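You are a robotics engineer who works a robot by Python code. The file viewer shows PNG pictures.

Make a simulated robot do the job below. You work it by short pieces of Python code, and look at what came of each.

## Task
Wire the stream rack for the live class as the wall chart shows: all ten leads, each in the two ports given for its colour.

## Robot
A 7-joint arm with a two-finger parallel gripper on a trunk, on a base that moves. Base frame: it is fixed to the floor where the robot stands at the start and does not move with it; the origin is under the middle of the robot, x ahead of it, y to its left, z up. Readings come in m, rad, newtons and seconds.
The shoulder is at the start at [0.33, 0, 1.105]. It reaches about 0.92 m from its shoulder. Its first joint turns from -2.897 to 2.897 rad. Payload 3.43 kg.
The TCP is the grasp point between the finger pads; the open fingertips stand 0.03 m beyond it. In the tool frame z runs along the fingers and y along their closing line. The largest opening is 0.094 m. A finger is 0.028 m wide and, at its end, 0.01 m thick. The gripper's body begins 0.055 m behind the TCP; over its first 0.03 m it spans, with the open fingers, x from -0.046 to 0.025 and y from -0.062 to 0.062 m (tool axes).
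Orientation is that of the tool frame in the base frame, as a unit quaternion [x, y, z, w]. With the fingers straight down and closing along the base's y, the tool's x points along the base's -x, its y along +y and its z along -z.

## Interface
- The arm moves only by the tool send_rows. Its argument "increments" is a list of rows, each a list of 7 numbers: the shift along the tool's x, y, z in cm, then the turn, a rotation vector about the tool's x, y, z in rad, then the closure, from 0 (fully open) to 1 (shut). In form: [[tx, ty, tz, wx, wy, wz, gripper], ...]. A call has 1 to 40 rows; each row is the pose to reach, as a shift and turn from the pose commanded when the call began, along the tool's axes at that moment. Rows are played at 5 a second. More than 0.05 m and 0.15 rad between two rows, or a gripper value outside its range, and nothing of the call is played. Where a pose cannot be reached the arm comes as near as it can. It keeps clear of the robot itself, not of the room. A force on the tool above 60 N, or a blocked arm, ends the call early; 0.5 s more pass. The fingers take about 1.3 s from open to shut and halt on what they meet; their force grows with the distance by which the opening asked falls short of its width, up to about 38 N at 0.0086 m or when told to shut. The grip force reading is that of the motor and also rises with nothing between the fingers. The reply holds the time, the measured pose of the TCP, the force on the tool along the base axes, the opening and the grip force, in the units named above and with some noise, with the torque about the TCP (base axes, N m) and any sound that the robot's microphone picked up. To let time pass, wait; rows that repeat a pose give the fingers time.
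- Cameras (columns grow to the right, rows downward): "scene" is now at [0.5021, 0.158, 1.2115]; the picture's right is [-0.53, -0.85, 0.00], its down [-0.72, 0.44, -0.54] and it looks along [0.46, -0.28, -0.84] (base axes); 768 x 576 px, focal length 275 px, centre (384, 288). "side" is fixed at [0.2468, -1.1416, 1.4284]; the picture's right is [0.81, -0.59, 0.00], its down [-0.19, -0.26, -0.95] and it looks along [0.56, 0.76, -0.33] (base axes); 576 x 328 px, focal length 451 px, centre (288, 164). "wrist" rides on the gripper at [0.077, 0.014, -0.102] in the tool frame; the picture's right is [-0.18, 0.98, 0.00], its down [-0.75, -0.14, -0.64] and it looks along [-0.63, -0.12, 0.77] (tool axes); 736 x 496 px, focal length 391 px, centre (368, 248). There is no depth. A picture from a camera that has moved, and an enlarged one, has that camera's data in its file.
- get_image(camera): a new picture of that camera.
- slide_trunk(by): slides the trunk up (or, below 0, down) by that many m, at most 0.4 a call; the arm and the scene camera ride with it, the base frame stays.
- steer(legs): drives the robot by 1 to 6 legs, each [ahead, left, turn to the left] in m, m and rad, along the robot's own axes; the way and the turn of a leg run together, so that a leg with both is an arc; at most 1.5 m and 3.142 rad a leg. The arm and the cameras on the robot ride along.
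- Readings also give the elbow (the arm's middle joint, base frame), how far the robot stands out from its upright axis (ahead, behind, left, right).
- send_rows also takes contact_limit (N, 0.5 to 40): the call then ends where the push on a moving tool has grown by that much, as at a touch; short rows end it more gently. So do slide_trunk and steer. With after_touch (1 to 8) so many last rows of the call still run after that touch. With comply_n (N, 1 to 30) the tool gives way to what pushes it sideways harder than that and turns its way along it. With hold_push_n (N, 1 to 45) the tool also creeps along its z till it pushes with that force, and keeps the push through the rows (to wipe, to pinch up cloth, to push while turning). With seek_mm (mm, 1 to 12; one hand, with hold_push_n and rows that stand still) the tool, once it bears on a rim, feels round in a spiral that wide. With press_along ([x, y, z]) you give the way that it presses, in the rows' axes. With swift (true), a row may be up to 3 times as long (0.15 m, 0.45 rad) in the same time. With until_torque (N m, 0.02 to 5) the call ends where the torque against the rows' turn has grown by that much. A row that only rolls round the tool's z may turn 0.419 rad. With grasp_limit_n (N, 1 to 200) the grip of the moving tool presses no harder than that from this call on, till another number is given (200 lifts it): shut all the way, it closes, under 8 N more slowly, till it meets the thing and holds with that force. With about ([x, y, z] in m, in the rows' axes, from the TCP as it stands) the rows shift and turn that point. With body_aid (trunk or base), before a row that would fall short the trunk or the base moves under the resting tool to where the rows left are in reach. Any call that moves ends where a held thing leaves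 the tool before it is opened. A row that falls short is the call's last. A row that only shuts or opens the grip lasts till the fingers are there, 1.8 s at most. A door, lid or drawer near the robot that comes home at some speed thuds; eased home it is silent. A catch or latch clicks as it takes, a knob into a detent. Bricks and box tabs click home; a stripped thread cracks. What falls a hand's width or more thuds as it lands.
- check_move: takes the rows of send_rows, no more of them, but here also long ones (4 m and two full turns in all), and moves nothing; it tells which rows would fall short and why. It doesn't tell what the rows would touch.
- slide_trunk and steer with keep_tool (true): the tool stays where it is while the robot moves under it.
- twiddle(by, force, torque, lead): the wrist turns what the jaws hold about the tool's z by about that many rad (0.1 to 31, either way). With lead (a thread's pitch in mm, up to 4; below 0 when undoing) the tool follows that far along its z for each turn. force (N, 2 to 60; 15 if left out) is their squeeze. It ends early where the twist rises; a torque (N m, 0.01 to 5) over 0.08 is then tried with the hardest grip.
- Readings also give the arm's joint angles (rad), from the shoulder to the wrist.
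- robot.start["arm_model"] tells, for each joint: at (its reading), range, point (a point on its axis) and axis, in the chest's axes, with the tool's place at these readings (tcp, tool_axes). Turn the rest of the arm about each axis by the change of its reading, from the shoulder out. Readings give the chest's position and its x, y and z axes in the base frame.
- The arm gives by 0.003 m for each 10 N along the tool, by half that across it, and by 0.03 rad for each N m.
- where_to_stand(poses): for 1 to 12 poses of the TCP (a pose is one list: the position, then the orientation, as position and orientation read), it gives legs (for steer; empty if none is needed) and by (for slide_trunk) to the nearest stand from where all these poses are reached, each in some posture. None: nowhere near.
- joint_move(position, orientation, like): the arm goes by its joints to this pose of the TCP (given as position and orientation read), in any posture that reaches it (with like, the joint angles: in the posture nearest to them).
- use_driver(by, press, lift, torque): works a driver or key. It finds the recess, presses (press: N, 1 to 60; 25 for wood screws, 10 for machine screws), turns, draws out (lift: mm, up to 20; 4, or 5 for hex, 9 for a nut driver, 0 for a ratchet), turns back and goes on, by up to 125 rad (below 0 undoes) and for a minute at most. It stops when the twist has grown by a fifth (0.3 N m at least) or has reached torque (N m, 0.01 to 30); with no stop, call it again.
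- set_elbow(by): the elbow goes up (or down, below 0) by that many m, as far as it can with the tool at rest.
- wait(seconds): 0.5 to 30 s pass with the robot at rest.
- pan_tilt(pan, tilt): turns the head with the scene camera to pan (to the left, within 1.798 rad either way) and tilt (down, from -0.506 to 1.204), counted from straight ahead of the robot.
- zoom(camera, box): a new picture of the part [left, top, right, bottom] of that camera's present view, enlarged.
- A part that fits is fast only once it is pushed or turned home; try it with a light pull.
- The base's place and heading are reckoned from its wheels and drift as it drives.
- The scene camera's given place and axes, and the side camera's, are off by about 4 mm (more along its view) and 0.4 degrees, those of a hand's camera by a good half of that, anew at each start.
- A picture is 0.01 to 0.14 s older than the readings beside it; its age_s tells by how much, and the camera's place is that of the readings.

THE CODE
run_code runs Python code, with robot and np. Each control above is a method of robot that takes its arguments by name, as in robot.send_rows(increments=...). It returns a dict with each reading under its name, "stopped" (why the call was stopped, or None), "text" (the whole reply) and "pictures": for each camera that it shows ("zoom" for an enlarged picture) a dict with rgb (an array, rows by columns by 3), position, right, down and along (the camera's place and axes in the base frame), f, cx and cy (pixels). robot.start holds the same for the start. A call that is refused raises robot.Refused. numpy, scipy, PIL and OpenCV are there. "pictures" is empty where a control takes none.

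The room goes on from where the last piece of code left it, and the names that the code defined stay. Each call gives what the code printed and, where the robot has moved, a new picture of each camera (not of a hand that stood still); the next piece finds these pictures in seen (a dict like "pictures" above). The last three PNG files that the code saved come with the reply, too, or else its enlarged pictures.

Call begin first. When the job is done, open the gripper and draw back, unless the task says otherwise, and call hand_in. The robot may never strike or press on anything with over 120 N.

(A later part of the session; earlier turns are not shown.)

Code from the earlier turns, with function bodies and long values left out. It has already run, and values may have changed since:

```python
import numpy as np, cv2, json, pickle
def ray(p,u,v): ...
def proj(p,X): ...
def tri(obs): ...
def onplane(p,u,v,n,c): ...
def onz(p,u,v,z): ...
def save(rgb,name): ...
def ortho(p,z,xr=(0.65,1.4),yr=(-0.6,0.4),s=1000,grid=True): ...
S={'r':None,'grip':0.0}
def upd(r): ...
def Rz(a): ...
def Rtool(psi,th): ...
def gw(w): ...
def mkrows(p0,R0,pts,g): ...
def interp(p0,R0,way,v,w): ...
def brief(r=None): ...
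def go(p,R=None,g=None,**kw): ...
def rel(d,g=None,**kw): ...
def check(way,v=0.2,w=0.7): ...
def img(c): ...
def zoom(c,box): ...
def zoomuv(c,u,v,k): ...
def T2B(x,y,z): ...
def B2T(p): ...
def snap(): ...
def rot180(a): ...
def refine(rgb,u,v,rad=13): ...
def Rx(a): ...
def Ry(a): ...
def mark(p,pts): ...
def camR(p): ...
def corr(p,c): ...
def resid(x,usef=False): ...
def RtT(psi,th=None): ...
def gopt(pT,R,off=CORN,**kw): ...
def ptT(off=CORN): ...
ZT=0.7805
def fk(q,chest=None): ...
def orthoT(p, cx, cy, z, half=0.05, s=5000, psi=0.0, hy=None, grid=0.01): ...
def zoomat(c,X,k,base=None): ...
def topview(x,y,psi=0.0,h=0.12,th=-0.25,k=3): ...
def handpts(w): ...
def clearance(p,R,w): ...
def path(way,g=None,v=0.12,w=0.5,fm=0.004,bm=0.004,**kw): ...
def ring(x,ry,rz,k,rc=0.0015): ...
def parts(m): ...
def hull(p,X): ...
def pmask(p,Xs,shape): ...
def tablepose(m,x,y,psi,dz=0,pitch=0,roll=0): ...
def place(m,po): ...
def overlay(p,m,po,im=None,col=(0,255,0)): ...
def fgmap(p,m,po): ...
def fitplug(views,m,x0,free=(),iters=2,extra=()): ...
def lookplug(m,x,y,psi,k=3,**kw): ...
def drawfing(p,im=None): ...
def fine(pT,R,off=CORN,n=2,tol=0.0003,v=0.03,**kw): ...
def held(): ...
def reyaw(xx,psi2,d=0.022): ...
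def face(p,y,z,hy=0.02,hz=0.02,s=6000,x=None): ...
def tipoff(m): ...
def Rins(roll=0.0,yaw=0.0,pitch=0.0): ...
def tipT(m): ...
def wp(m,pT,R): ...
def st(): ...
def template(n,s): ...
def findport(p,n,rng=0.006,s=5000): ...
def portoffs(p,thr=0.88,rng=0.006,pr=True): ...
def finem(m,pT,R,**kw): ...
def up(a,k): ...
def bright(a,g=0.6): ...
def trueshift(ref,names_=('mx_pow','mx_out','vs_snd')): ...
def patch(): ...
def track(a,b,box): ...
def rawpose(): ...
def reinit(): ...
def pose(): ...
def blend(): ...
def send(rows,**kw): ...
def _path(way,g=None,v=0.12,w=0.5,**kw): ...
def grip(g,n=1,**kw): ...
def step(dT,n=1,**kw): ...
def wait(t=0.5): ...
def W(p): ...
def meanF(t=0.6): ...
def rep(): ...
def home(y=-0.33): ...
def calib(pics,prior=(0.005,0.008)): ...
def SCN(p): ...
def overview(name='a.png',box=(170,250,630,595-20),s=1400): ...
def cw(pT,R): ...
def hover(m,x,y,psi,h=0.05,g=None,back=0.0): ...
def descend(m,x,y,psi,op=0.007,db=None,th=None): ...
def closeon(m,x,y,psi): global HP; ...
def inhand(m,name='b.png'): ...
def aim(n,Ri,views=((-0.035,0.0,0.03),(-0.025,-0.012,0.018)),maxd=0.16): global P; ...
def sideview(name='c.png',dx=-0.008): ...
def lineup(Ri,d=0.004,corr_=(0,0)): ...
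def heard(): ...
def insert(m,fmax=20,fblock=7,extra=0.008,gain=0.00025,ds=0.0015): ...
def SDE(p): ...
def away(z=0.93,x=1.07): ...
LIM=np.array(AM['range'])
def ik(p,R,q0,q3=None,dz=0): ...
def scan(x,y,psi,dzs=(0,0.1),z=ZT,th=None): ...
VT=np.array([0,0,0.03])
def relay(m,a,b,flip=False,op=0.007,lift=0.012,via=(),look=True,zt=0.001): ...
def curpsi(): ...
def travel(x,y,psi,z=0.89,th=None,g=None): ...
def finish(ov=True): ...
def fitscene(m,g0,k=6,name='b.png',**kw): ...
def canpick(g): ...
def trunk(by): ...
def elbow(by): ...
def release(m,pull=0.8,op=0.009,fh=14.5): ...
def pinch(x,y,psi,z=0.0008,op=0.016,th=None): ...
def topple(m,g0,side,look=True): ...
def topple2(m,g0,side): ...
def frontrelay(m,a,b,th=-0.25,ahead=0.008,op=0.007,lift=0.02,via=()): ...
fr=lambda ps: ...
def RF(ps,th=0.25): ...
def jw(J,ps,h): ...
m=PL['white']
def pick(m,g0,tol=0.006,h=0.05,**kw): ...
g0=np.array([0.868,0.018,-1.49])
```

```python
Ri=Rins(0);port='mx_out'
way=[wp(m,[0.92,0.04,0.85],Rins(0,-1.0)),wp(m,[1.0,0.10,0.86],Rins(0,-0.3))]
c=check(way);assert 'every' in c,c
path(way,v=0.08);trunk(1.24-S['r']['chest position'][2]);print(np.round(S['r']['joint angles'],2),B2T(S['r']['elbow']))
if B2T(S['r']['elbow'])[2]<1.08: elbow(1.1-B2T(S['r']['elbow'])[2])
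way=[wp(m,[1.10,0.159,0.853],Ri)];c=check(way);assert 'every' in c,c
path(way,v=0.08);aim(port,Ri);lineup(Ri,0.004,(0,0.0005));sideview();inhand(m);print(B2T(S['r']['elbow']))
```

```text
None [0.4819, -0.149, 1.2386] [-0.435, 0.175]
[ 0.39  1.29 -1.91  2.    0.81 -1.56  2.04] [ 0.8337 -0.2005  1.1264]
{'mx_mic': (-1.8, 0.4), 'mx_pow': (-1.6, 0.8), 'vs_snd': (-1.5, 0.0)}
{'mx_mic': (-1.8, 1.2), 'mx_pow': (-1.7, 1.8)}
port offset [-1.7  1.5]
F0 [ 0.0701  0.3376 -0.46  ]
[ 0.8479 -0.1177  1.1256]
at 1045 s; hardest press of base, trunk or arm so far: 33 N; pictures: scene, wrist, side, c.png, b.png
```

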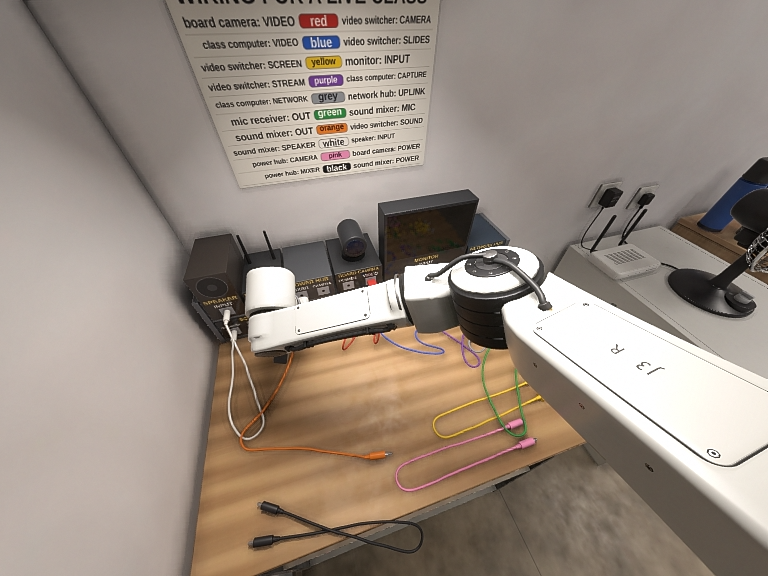

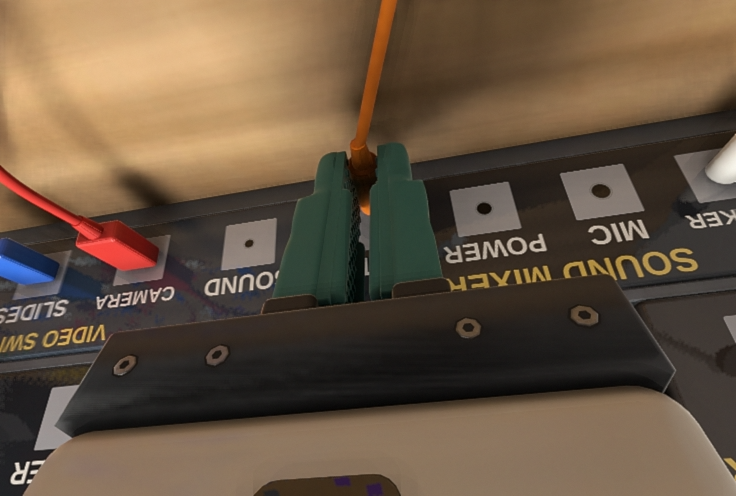

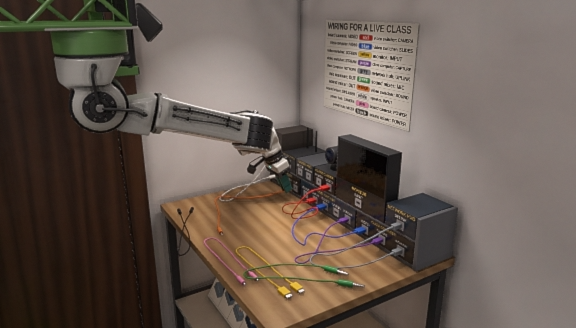

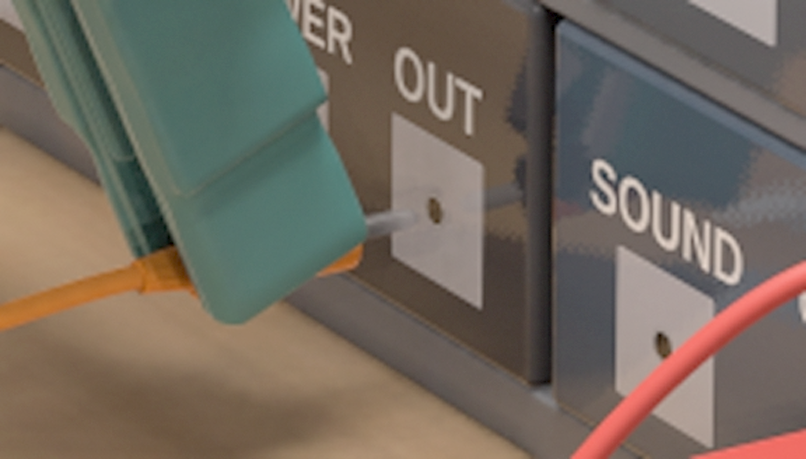

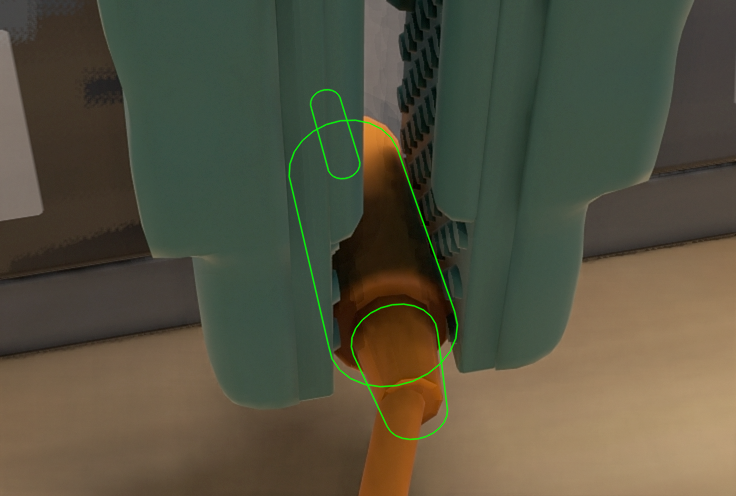

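```python
print(finish())
```

```text
[-2.5  0.   0.5] [-0.2 -0.4  0.1] 
[-1.   0.   0.5] [-0.1 -0.2  0.6] 
[0.5 0.  0.6] [-0.  -0.3  0.4] 
[2.  0.  0.6] [-0.7 -0.3 -0. ] 
[3.5 0.  0.6] [-1.7  0.7 -1.8] 
[5.  0.2 0.2] [-2.7  1.9 -1.6] 
[ 6.5  0.6 -0.2] [-3.   0.4  0.3] 
[ 8.   0.6 -0.2] [-3.6 -0.3  0.4] 
[ 9.5  0.6 -0.2] [-5.6 -0.1  1. ] 
[11.   0.6 -0.1] [-7.8 -2.2  1.8] 
[12.5  0.5 -0. ] [-9.  -0.9  2. ] 
[14.   0.4  0.1] [-11.1  -2.1   0.8] 
[15.5  0.3  0.2] [-8.9 -2.1  0.4] 
[17.   0.1  0.2] [-9.  -1.8  0.5] heard: snap
snap
home [18.   0.1  0.2] [-10.8  -1.7   0.6] []
home [19.   0.1  0.2] [-11.9  -2.    1.3] []
home [20.   0.1  0.2] [-14.1  -1.2   0.7] []
home [21.   0.1  0.2] [-18.1  -3.3   2.4] []
pull [ 3.6  4.1 -2.5] at [13.5  0.1  0.2] []
True
at 1082 s; hardest press of base, trunk or arm so far: 33 N; pictures: scene, wrist, side, c.png, a.png
```

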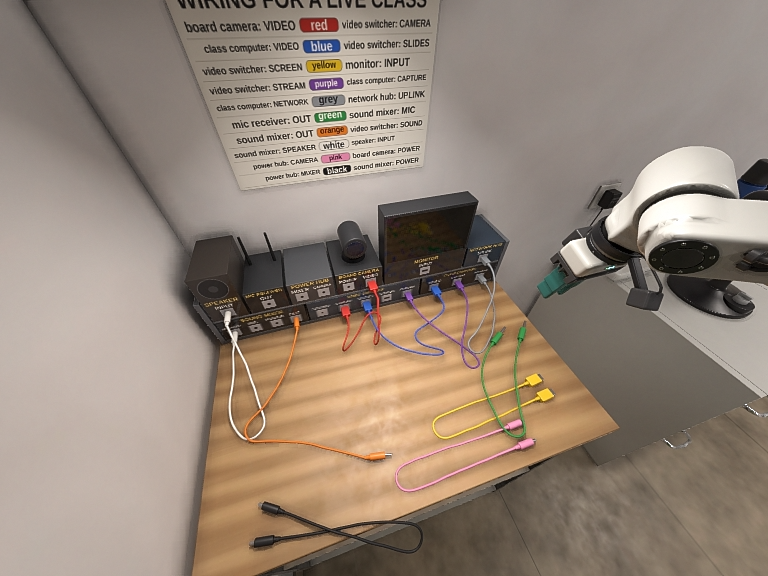

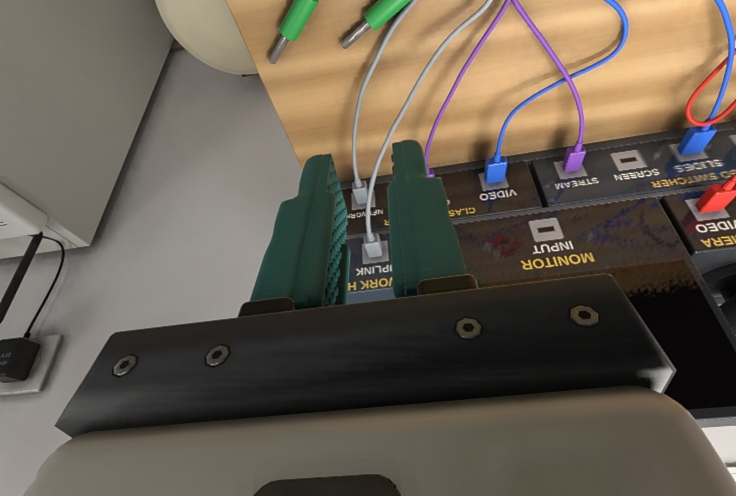

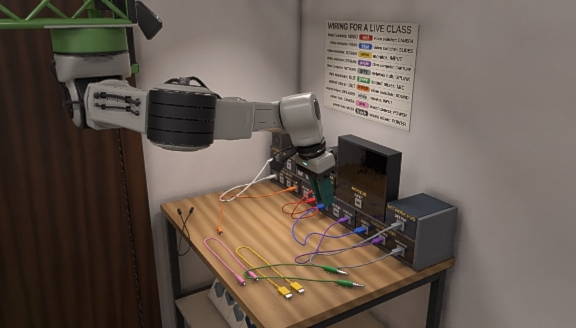

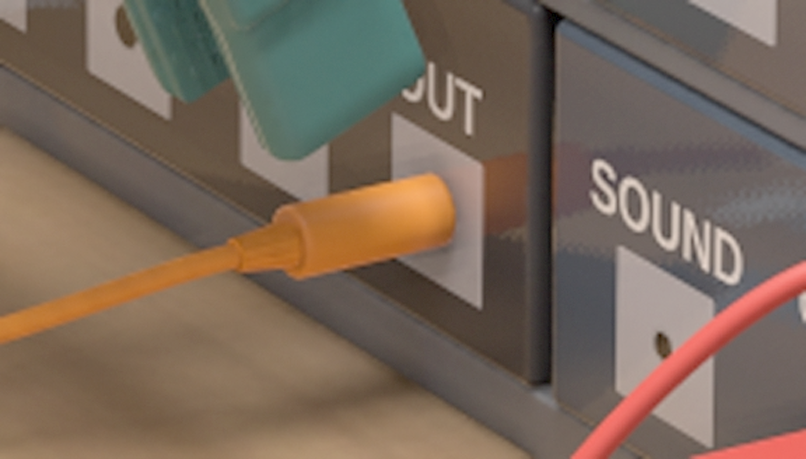

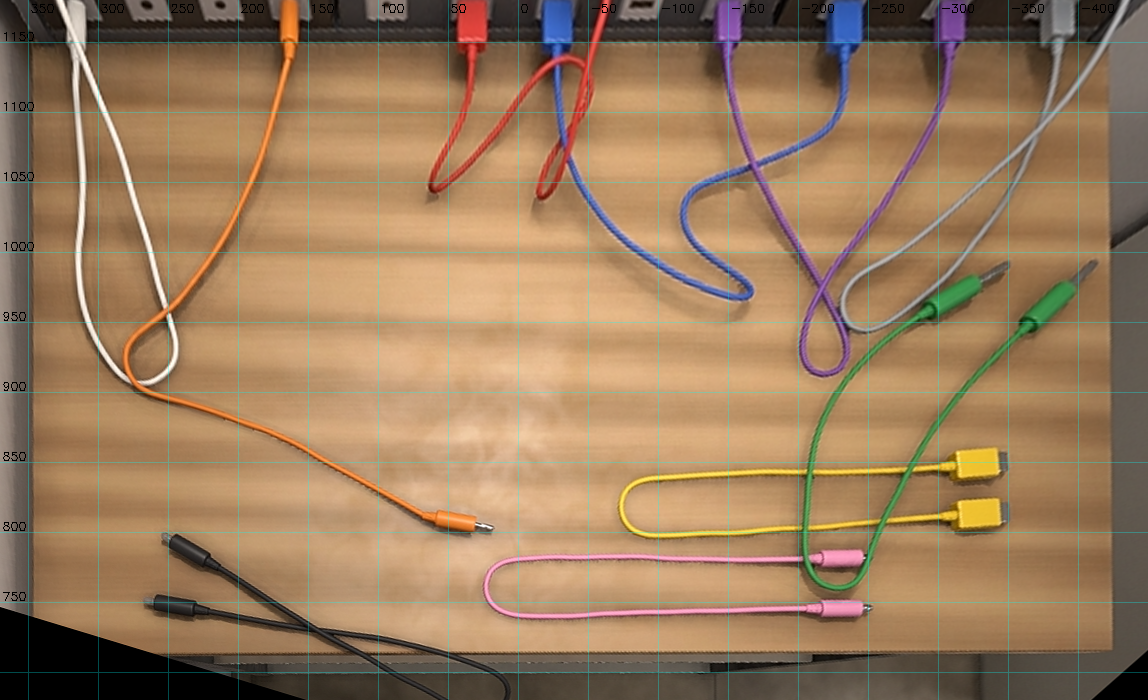

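```python
g0=fitscene(m,np.array([0.805,0.031,-1.77]))
def gohigh(g0,pre=-0.8,ez=1.13):
    travel(g0[0],g0[1],pre,z=0.89,g=gw(0.04))
    trunk(1.39-S['r']['chest position'][2])
    e=B2T(S['r']['elbow'])[2];print('elbow',e)
    if abs(e-ez)>0.02: elbow(ez-e)
    travel(*g0);print(np.round(S['r']['joint angles'],2),B2T(S['r']['elbow']),canpick(g0))
gohigh(g0)
```

```text
scene fit [ 0.8046  0.031  -1.7407]
Traceback (most recent call last):
  File "code117", line 8, in <module>
    gohigh(g0)
    ~~~~~~^^^^
  File "code117", line 3, in gohigh
    travel(g0[0],g0[1],pre,z=0.89,g=gw(0.04))
    ~~~~~~^^^^^^^^^^^^^^^^^^^^^^^^^^^^^^^^^^^
  File "code56", line 8, in travel
    if 'every' not in c: raise Exception(c)
                         ^^^^^^^^^^^^^^^^^^
Exception: would fall short: row 5, 6, 7, 8, 9, 10, 11 (row 5: joint 4, 6 at its end (1 is at the shoulder); short by 0.016 m and 0.035 rad; another posture of the arm reaches the last pose; with body_aid the robot looks for a place from which the rows are in reach)
at 1082 s; hardest press of base, trunk or arm so far: 33 N; pictures: scene, wrist, side, b.png
```

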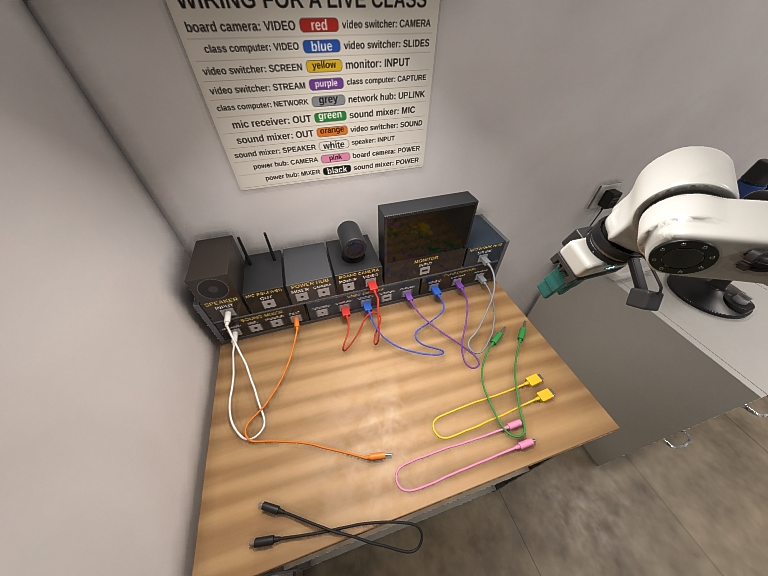

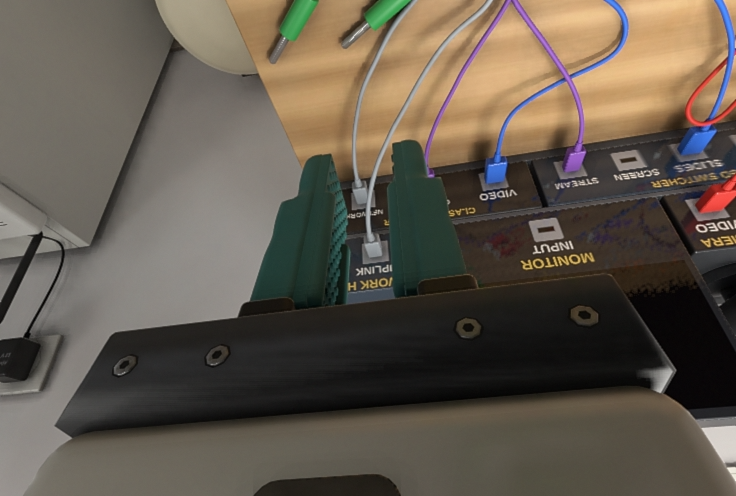

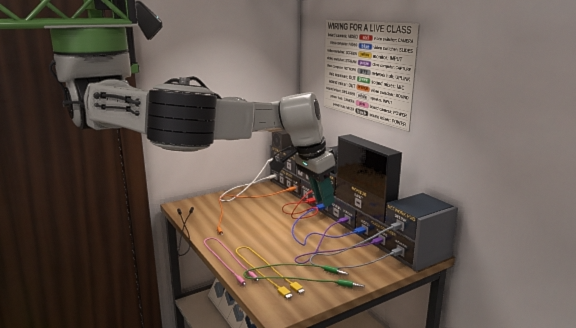

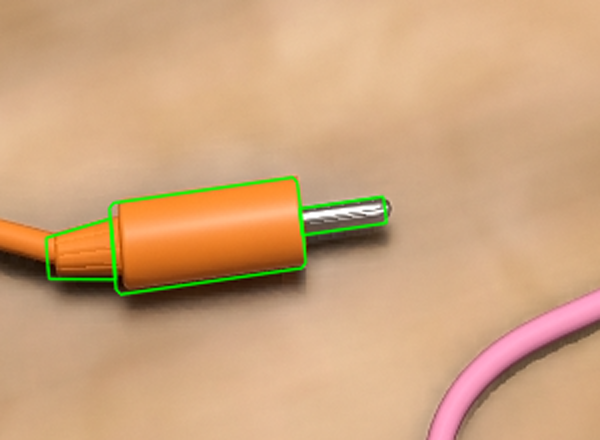

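```python
def gohigh(g0,pre=-0.8,ez=1.13,via=(0.93,0.0)):
    travel(via[0],via[1],-0.2,z=0.92,g=gw(0.04))
    trunk(1.39-S['r']['chest position'][2])
    travel(g0[0],g0[1],pre,z=0.89)
    e=B2T(S['r']['elbow'])[2];print('elbow',e)
    if abs(e-ez)>0.02: elbow(ez-e)
    travel(*g0);print(np.round(S['r']['joint angles'],2),B2T(S['r']['elbow']),canpick(g0))
gohigh(g0)
```

```text
None [0.4811, -0.1473, 1.3872] [-0.585, 0.025]
elbow 1.1241
Traceback (most recent call last):
  File "code118", line 8, in <module>
    gohigh(g0)
    ~~~~~~^^^^
  File "code118", line 7, in gohigh
    travel(*g0);print(np.round(S['r']['joint angles'],2),B2T(S['r']['elbow']),canpick(g0))
    ~~~~~~^^^^^
  File "code56", line 8, in travel
    if 'every' not in c: raise Exception(c)
                         ^^^^^^^^^^^^^^^^^^
Exception: would fall short: row 5, 6, 7 (row 5: joint 6, 7 at its end (1 is at the shoulder); short by 0.004 m and 0.14 rad; another posture of the arm reaches the last pose; with body_aid the robot looks for a place from which the rows are in reach)
at 1090 s; hardest press of base, trunk or arm so far: 33 N; pictures: scene, wrist, side
```

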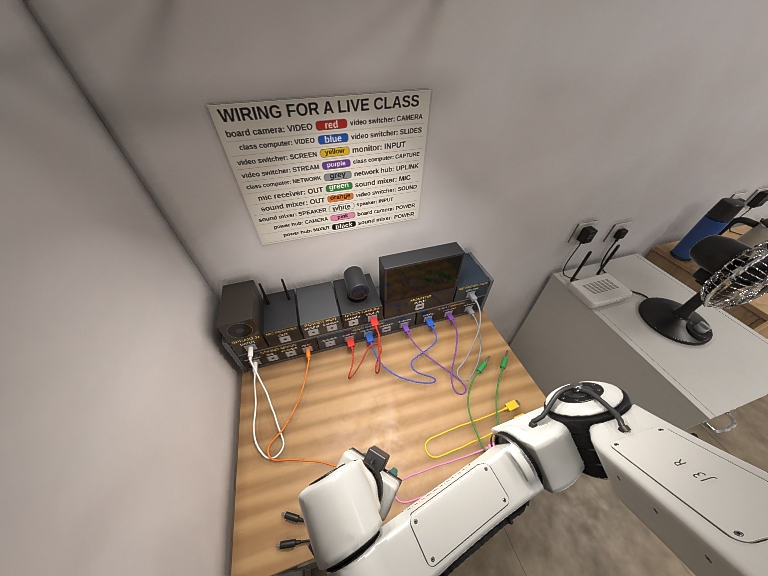

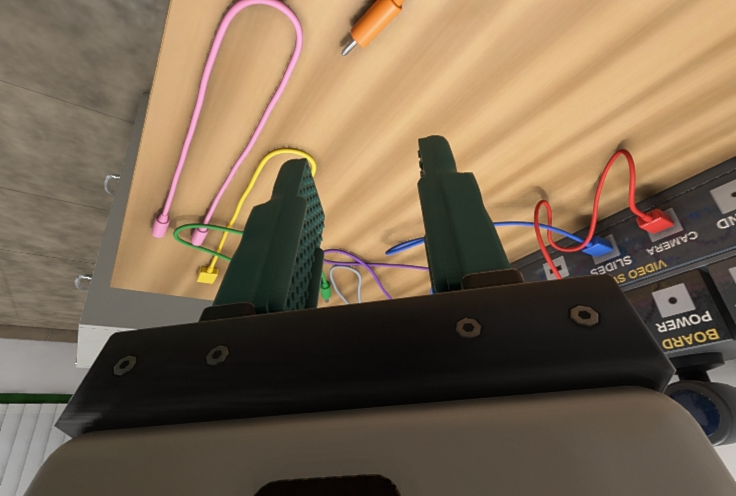

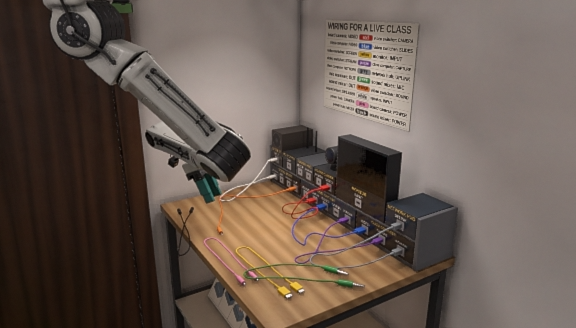

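```python
print(np.round(S['r']['joint angles'],2))
for z in (ZT,ZT+0.05):
    print('z',z);scan(*g0,dzs=(0.14,0.165),z=z)
```

```text
[ 0.64  0.83 -2.21  2.17  0.41 -1.92  2.55]
z 0.7805
0.14 [-0.13  0.28 -1.    0.92  0.11 -1.46  2.78] err 0.000 margin 0.22 elbow [ 0.61 -0.06  1.18]
0.14 [ 0.07  0.36 -1.4   0.97  0.3  -1.46  2.9 ] err 0.000 margin 0.11 elbow [ 0.63 -0.08  1.18]
0.14 [ 0.16  0.52 -1.8   1.04  0.58 -1.4   3.07] err 0.000 margin -0.07 elbow [ 0.67 -0.1   1.2 ]
0.14 [ 0.06  0.78 -2.2   1.11  0.98 -1.21  3.31] err 0.000 margin -0.30 elbow [ 0.74 -0.09  1.25]
0.14 [-0.14  0.97 -2.5   1.15  1.32 -0.96  3.45] err 0.000 margin -0.44 elbow [ 0.77 -0.04  1.29]
0.165 [-0.23  0.34 -1.    0.75  0.19 -1.34  2.82] err 0.000 margin 0.18 elbow [ 0.62 -0.04  1.21]
0.165 [-0.06  0.41 -1.4   0.81  0.4  -1.33  2.93] err 0.000 margin 0.07 elbow [ 0.64 -0.06  1.22]
0.165 [ 0.02  0.54 -1.8   0.88  0.68 -1.28  3.08] err 0.000 margin -0.08 elbow [ 0.68 -0.07  1.23]
0.165 [ 2.03 -0.45 -2.2   0.51 -0.81 -1.14  2.49] err 0.000 margin 0.37 elbow [0.6  0.04 1.23]
0.165 [-0.22  0.9  -2.5   0.98  1.4  -0.91  3.37] err 0.000 margin -0.36 elbow [ 0.75 -0.02  1.3 ]
z 0.8305
0.14 [ 0.    0.2  -1.    1.17  0.   -1.65  2.71] err 0.000 margin 0.29 elbow [ 0.59 -0.07  1.17]
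0.14 [ 0.25  0.28 -1.4   1.21  0.16 -1.65  2.82] err 0.000 margin 0.18 elbow [ 0.61 -0.1   1.18]
0.14 [ 0.35  0.49 -1.8   1.28  0.47 -1.61  3.04] err 0.000 margin -0.04 elbow [ 0.66 -0.13  1.2 ]
0.14 [ 0.2   0.84 -2.2   1.36  0.93 -1.36  3.37] err 0.000 margin -0.36 elbow [ 0.76 -0.12  1.27]
0.14 [-0.05  1.09 -2.5   1.4   1.26 -1.03  3.55] err 0.000 margin -0.55 elbow [ 0.81 -0.06  1.33]
0.165 [-0.05  0.23 -1.    1.06  0.05 -1.56  2.74] err 0.000 margin 0.26 elbow [ 0.6  -0.07  1.2 ]
0.165 [ 0.17  0.32 -1.4   1.1   0.22 -1.56  2.86] err 0.000 margin 0.14 elbow [ 0.62 -0.09  1.2 ]
0.165 [ 0.27  0.5  -1.8   1.17  0.51 -1.51  3.06] err 0.000 margin -0.06 elbow [ 0.67 -0.11  1.23]
0.165 [ 0.14  0.81 -2.2   1.25  0.94 -1.29  3.34] err 0.000 margin -0.34 elbow [ 0.75 -0.11  1.28]
0.165 [-0.08  1.03 -2.5   1.28  1.28 -1.    3.5 ] err 0.000 margin -0.50 elbow [ 0.79 -0.05  1.34]
at 1090 s; hardest press of base, trunk or arm so far: 33 N; pictures: none, as the robot has not moved
```

```python
for z in (ZT,ZT+0.05,0.89):
    print('z',z);scan(*g0,dzs=(0,),z=z)
```

```text
z 0.7805
0 [ 0.1   0.14 -1.    1.5  -0.09 -1.93  2.61] err 0.000 margin 0.08 elbow [ 0.57 -0.08  1.02]
0 [ 0.4   0.22 -1.4   1.53  0.05 -1.94  2.72] err 0.000 margin 0.07 elbow [ 0.59 -0.1   1.03]
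0 [ 0.53  0.47 -1.8   1.61  0.41 -1.9   3.01] err 0.000 margin -0.01 elbow [ 0.65 -0.15  1.05]
0 [ 0.3   1.   -2.2   1.71  0.99 -1.52  3.48] err 0.000 margin -0.48 elbow [ 0.79 -0.16  1.17]
0 [ 0.01  1.32 -2.5   1.73  1.29 -1.09  3.67] err 0.000 margin -0.67 elbow [ 0.84 -0.08  1.27]
z 0.8305
0 [ 0.12  0.14 -1.    1.65 -0.09 -2.07  2.58] err 0.000 margin -0.07 elbow [ 0.57 -0.08  1.02]
0 [ 0.42  0.22 -1.4   1.68  0.06 -2.09  2.71] err 0.000 margin -0.08 elbow [ 0.59 -0.11  1.03]
0 [ 0.55  0.52 -1.8   1.77  0.47 -2.03  3.06] err 0.000 margin -0.06 elbow [ 0.66 -0.16  1.06]
0 [ 0.3   1.13 -2.2   1.86  1.09 -1.54  3.56] err 0.000 margin -0.56 elbow [ 0.81 -0.17  1.21]
0 [ 0.    1.46 -2.5   1.88  1.36 -1.08  3.72] err 0.000 margin -0.72 elbow [ 0.86 -0.08  1.32]
z 0.89
0 [ 0.11  0.17 -1.    1.81 -0.07 -2.25  2.58] err 0.000 margin -0.24 elbow [ 0.58 -0.08  1.03]
0 [ 0.41  0.28 -1.4   1.85  0.13 -2.26  2.75] err 0.000 margin -0.26 elbow [ 0.61 -0.11  1.03]
0 [ 0.53  0.64 -1.8   1.95  0.66 -2.14  3.21] err 0.000 margin -0.21 elbow [ 0.7  -0.18  1.09]
0 [ 0.27  1.32 -2.2   2.02  1.24 -1.5   3.65] err 0.000 margin -0.65 elbow [ 0.84 -0.17  1.28]
0 [-0.02  1.63 -2.5   2.02  1.46 -1.03  3.75] err 0.000 margin -0.75 elbow [ 0.86 -0.07  1.38]
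at 1090 s; hardest press of base, trunk or arm so far: 33 N; pictures: none, as the robot has not moved
```

```python
def canrelay(m,a,b,flip=False):
    f=np.pi if flip else 0
    wrap=lambda x:(x+np.pi)%(2*np.pi)-np.pi
    cen=lambda q:np.array(q[:2])-m['L']/2*np.array([np.cos(q[2]),np.sin(q[2])])
    h0=wrap(a[2]+f);R=RtT(h0,0.0);R2=RtT(h0+b[2]-a[2],0.0)
    return check([(T2B(*cen(a),ZT+0.09)-R@VT,R),(T2B(*cen(a),ZT)-R@VT,R),(T2B(*cen(b),ZT+0.01)-R2@VT,R2),(T2B(*cen(b),ZT+0.08)-R2@VT,R2)])
b=np.array([0.90,0.06,-0.7])
c=canrelay(m,g0,b);print(c)
if 'every' in c:
    relay(m,g0,b,via=[(0.85,0.035,-1.2)]);print(np.round(S['r']['joint angles'],2),B2T(S['r']['elbow']))
    z=W(img('wrist'));save(orthoT(z,*b[:2],ZT+0.007,0.05,5000,hy=0.06),'b.png')
```

```text
every row is in reach
plug [ 0.8064  0.0296 -1.7409]
down 0.0010000000000000009 False
w 0.0105
[ 0.65  0.73 -1.8   1.83  0.71 -1.62  1.98] [ 0.7086 -0.2198  1.1098]
at 1104 s; hardest press of base, trunk or arm so far: 33 N; pictures: scene, wrist, side, a.png, b.png
```

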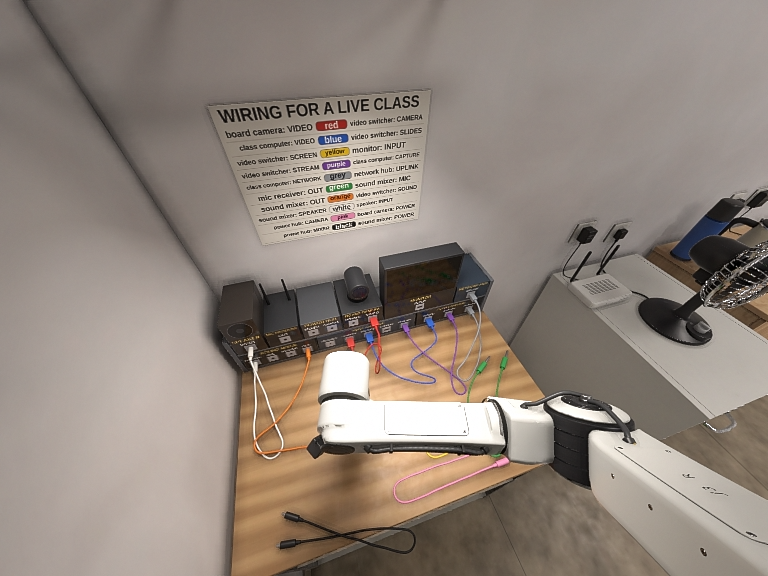

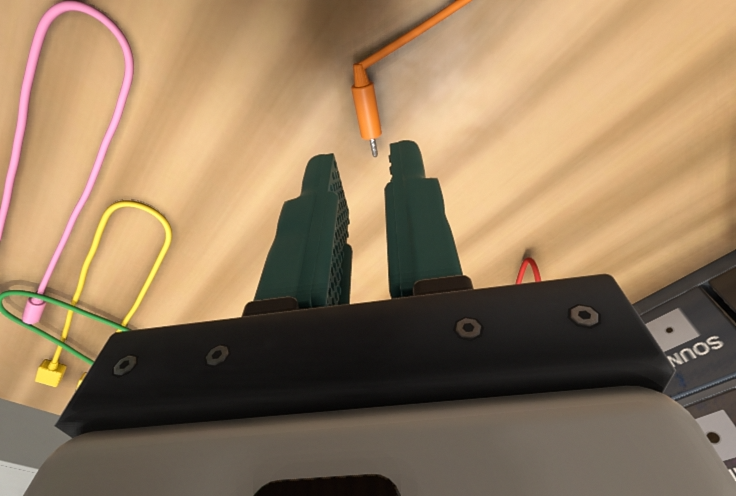

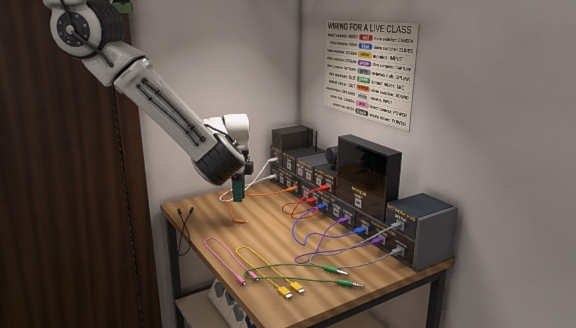

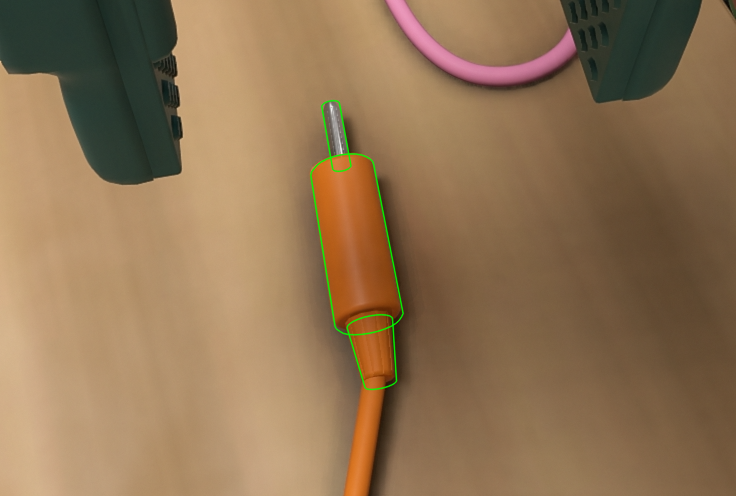

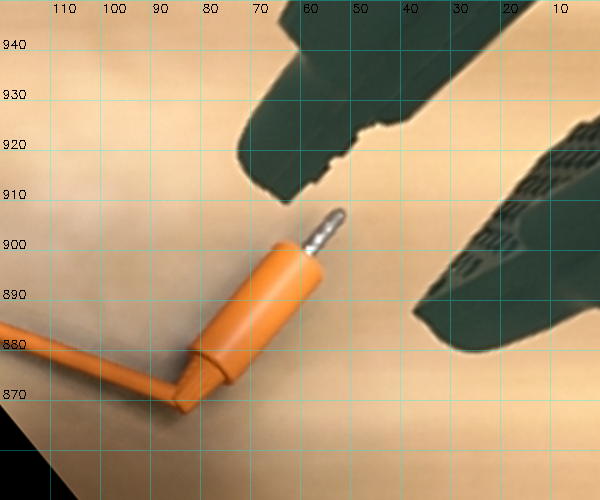

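```python
g0=np.array([0.8985,0.0595,-0.69]);xx=pick(m,g0)
Ri=Rins(0);port='vs_snd'
way=[wp(m,[0.95,0.06,0.85],Rins(0,-0.7)),wp(m,[1.0,0.08,0.86],Rins(0,-0.4))]
c=check(way);assert 'every' in c,c
path(way,v=0.08);trunk(1.24-S['r']['chest position'][2]);print(np.round(S['r']['joint angles'],2),B2T(S['r']['elbow']))
if B2T(S['r']['elbow'])[2]<1.08: elbow(1.1-B2T(S['r']['elbow'])[2])
way=[wp(m,[1.10,0.098,0.856],Ri)];c=check(way);assert 'every' in c,c
path(way,v=0.08);inhand(m);z=zoom('side',(220,150,360,230));save(bright(z['rgb'],0.8),'c.png')
```

```text
plug [ 0.8991  0.0588 -0.7111]
touch [-0.  -0.  -0.5] [-0.7, -0.5, 0.8] True
w 0.0104 gf 38.1 F [0.4, -0.3, -0.2]
in hand [-0.014   0.      0.0358]
None [0.4822, -0.1492, 1.2409] [-0.434, 0.176]
[ 0.44  1.01 -1.71  1.97  0.62 -1.81  1.89] [ 0.7914 -0.1996  1.0374]
[ 0.43  1.21 -1.85  2.    0.77 -1.67  2.06] [ 0.8228 -0.2119  1.0998]
at 1124 s; hardest press of base, trunk or arm so far: 33 N; pictures: scene, wrist, side, a.png, b.png, c.png
```

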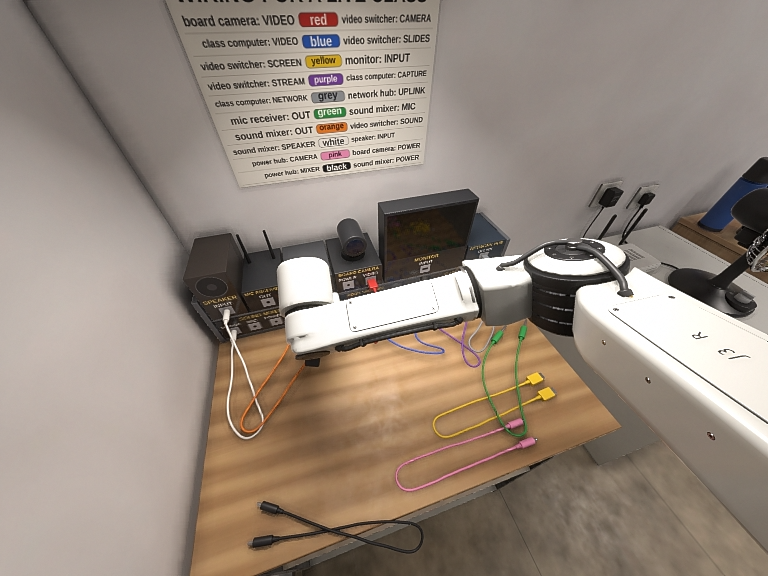

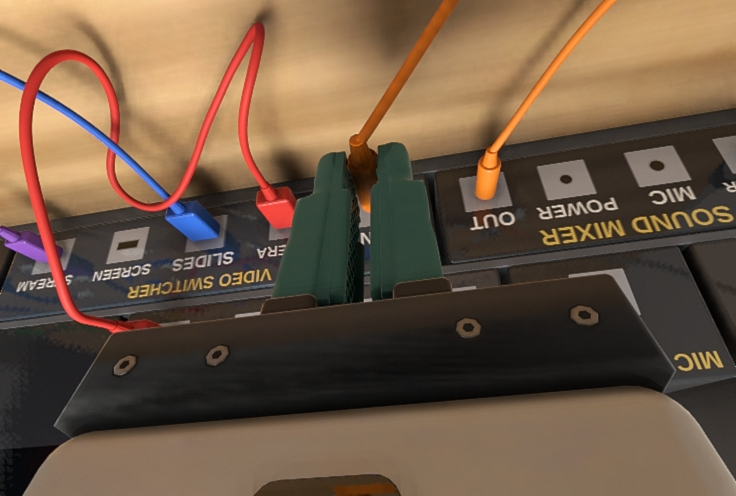

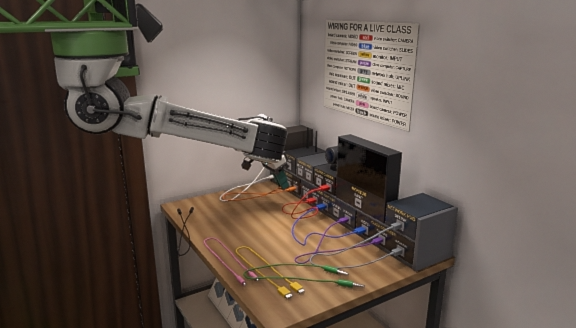

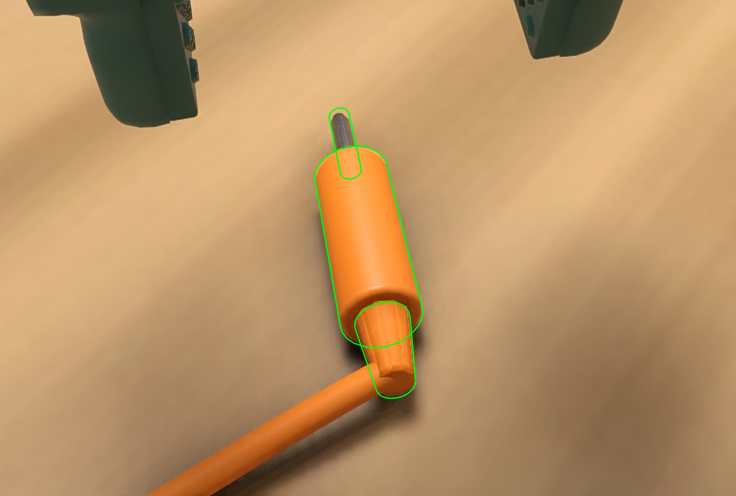

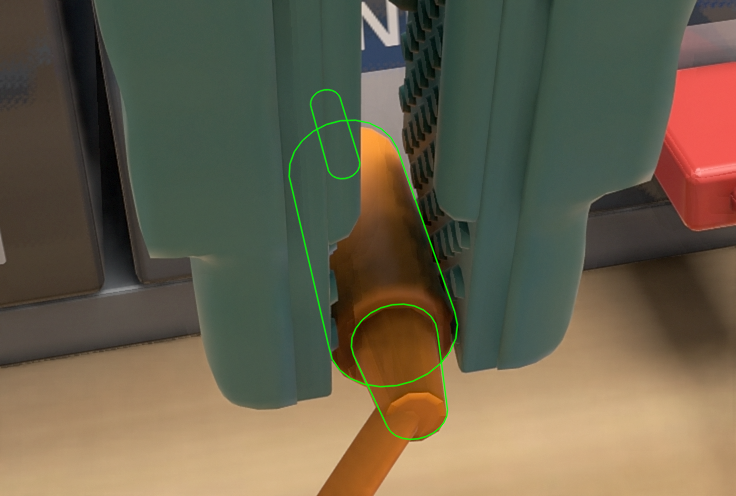

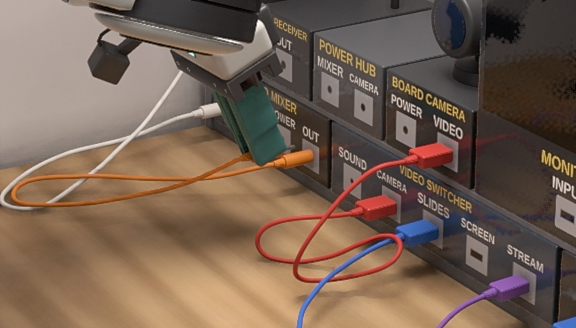

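```python
aim(port,Ri,views=((-0.035,0.003,0.03),(-0.025,0.004,0.018)));lineup(Ri,0.004,(0.0002,0.0005));sideview();inhand(m)
```

```text
{'mx_pow': (0.5, 0.4)}
{'mx_pow': (-0.6, 0.4)}
port offset [-0.6  0.4]
F0 [-0.2482 -0.1428 -0.25  ]
at 1129 s; hardest press of base, trunk or arm so far: 33 N; pictures: scene, wrist, side, c.png, b.png
```

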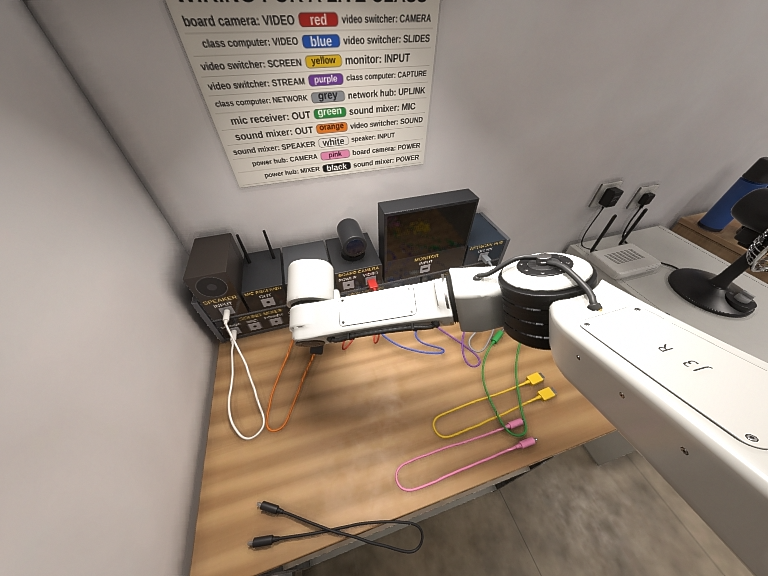

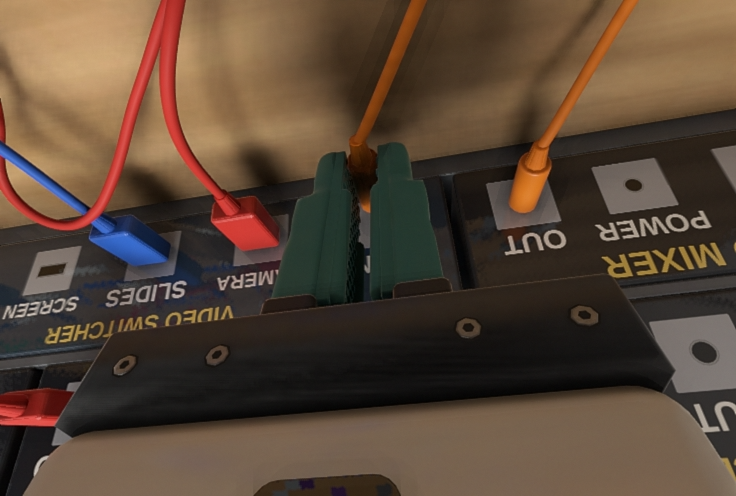

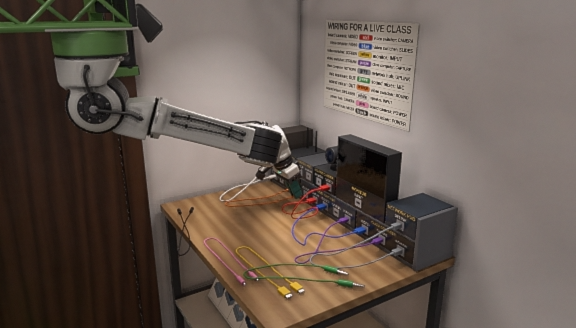

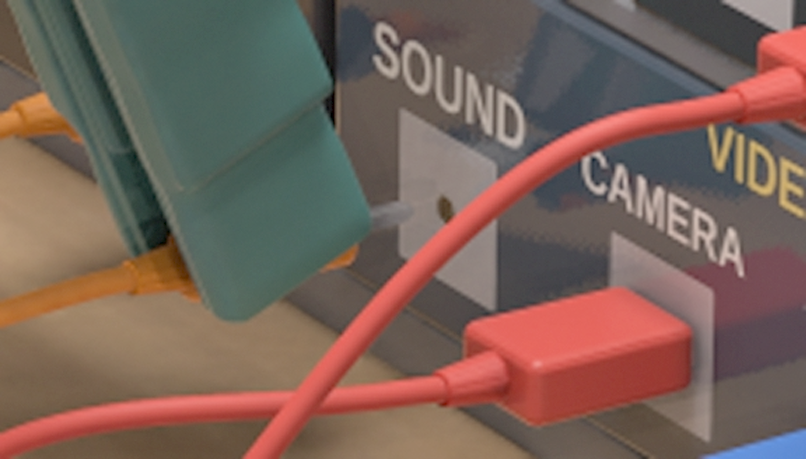

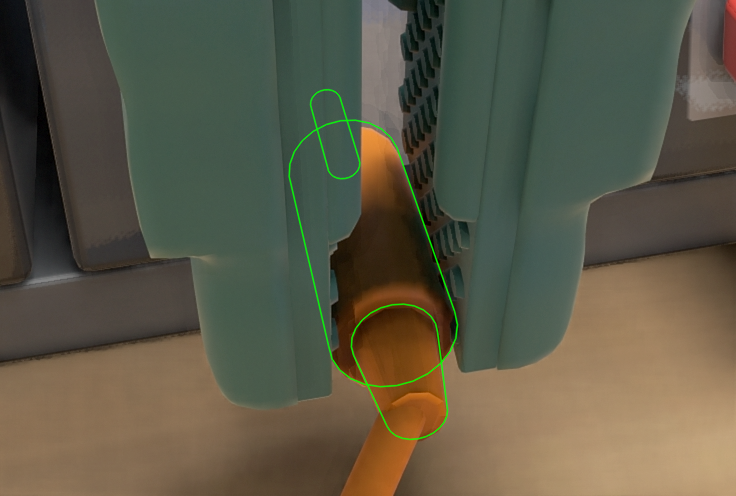

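```python
step([0,-0.0008,-0.0005],2);wait();print(finish())
```

```text
[-2.5 -0.6  0. ] [ 0.2 -0.3 -0.1] 
[-1.  -0.6  0. ] [0.1 0.3 0.6] 
[ 0.5 -0.6  0. ] [0.3 0.3 0.1] 
[ 2.  -0.6  0. ] [-0.3  0.1 -0.2] 
[ 3.5 -0.6  0. ] [-2.3 -1.  -0.5] 
[ 5.  -0.8  0. ] [-1.4 -1.6  1. ] 
[ 6.5 -1.2  0.3] [-3.7 -2.8  2.2] 
[ 8.  -1.8  0.8] [-2.6 -2.2 -0.4] 
[ 9.5 -2.4  0.8] [-2.9 -0.8 -0.3] 
[11.  -2.6  0.8] [-3.9 -0.9  0.3] 
[12.5 -2.8  0.8] [-4.9 -0.7 -0.9] 
[14.  -3.   0.6] [-8.2 -0.6  0.9] 
[15.5 -3.   0.7] [-10.8  -0.1   1.5] 
[17.  -3.   0.8] [-8.7 -0.7  2.3] heard: snap
snap
home [18.  -3.   0.8] [-8.6 -0.6  0.6] []
home [19.  -3.   0.8] [-8.9 -2.3  1.1] []
home [20.  -3.   0.8] [-11.2  -2.2   1.1] []
home [21.  -3.   0.8] [-16.2  -2.3   2.6] []
pull [ 0.9  3.1 -1.7] at [14.5 -3.   0.8] []
True
at 1166 s; hardest press of base, trunk or arm so far: 33 N; pictures: scene, wrist, side, c.png, a.png
```

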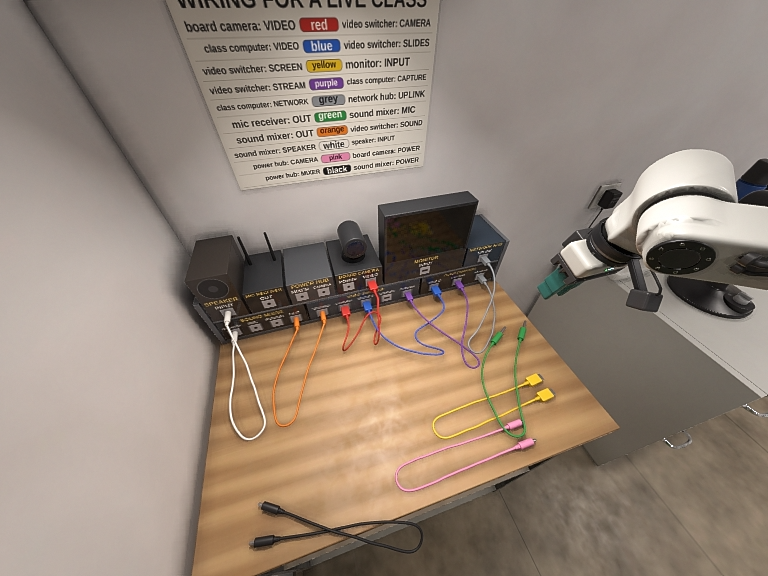

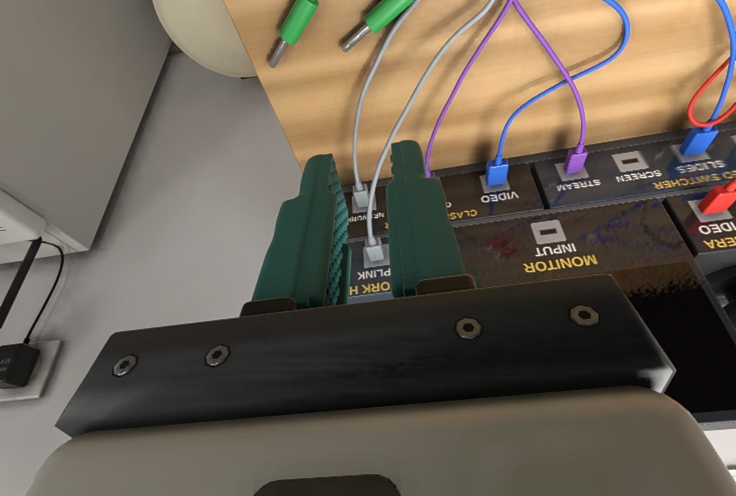

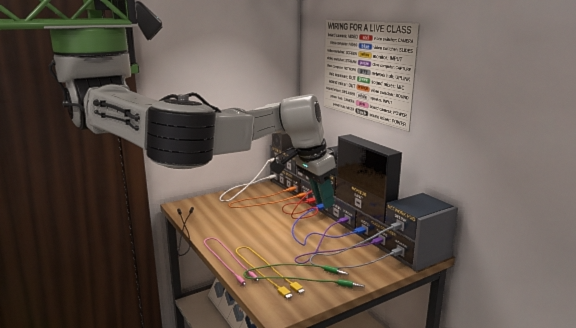

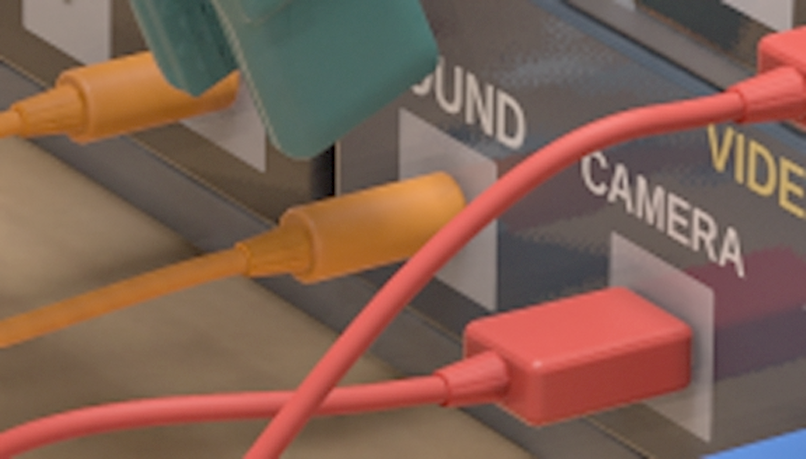

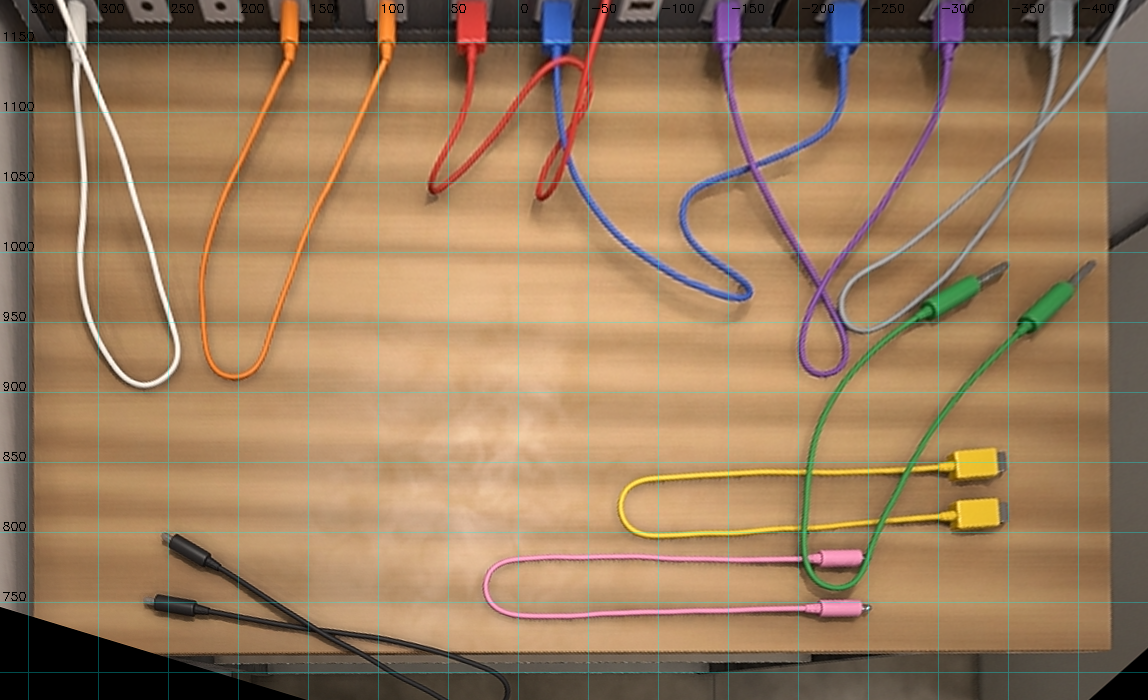

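```python
z=SCN(zoomat('scene',T2B(0.77,0.20,ZT+0.005),6));save(bright(z['rgb'],0.6),'a.png')
save(bright(orthoT(z,0.775,0.215,ZT+0.006,0.05,6000,hy=0.07),0.7),'b.png')
z2=SCN(zoomat('scene',T2B(0.72,0.10,ZT+0.005),4));save(bright(z2['rgb'],0.6),'c.png')
```

```text
at 1166 s; hardest press of base, trunk or arm so far: 33 N; pictures: a.png, b.png, c.png
```

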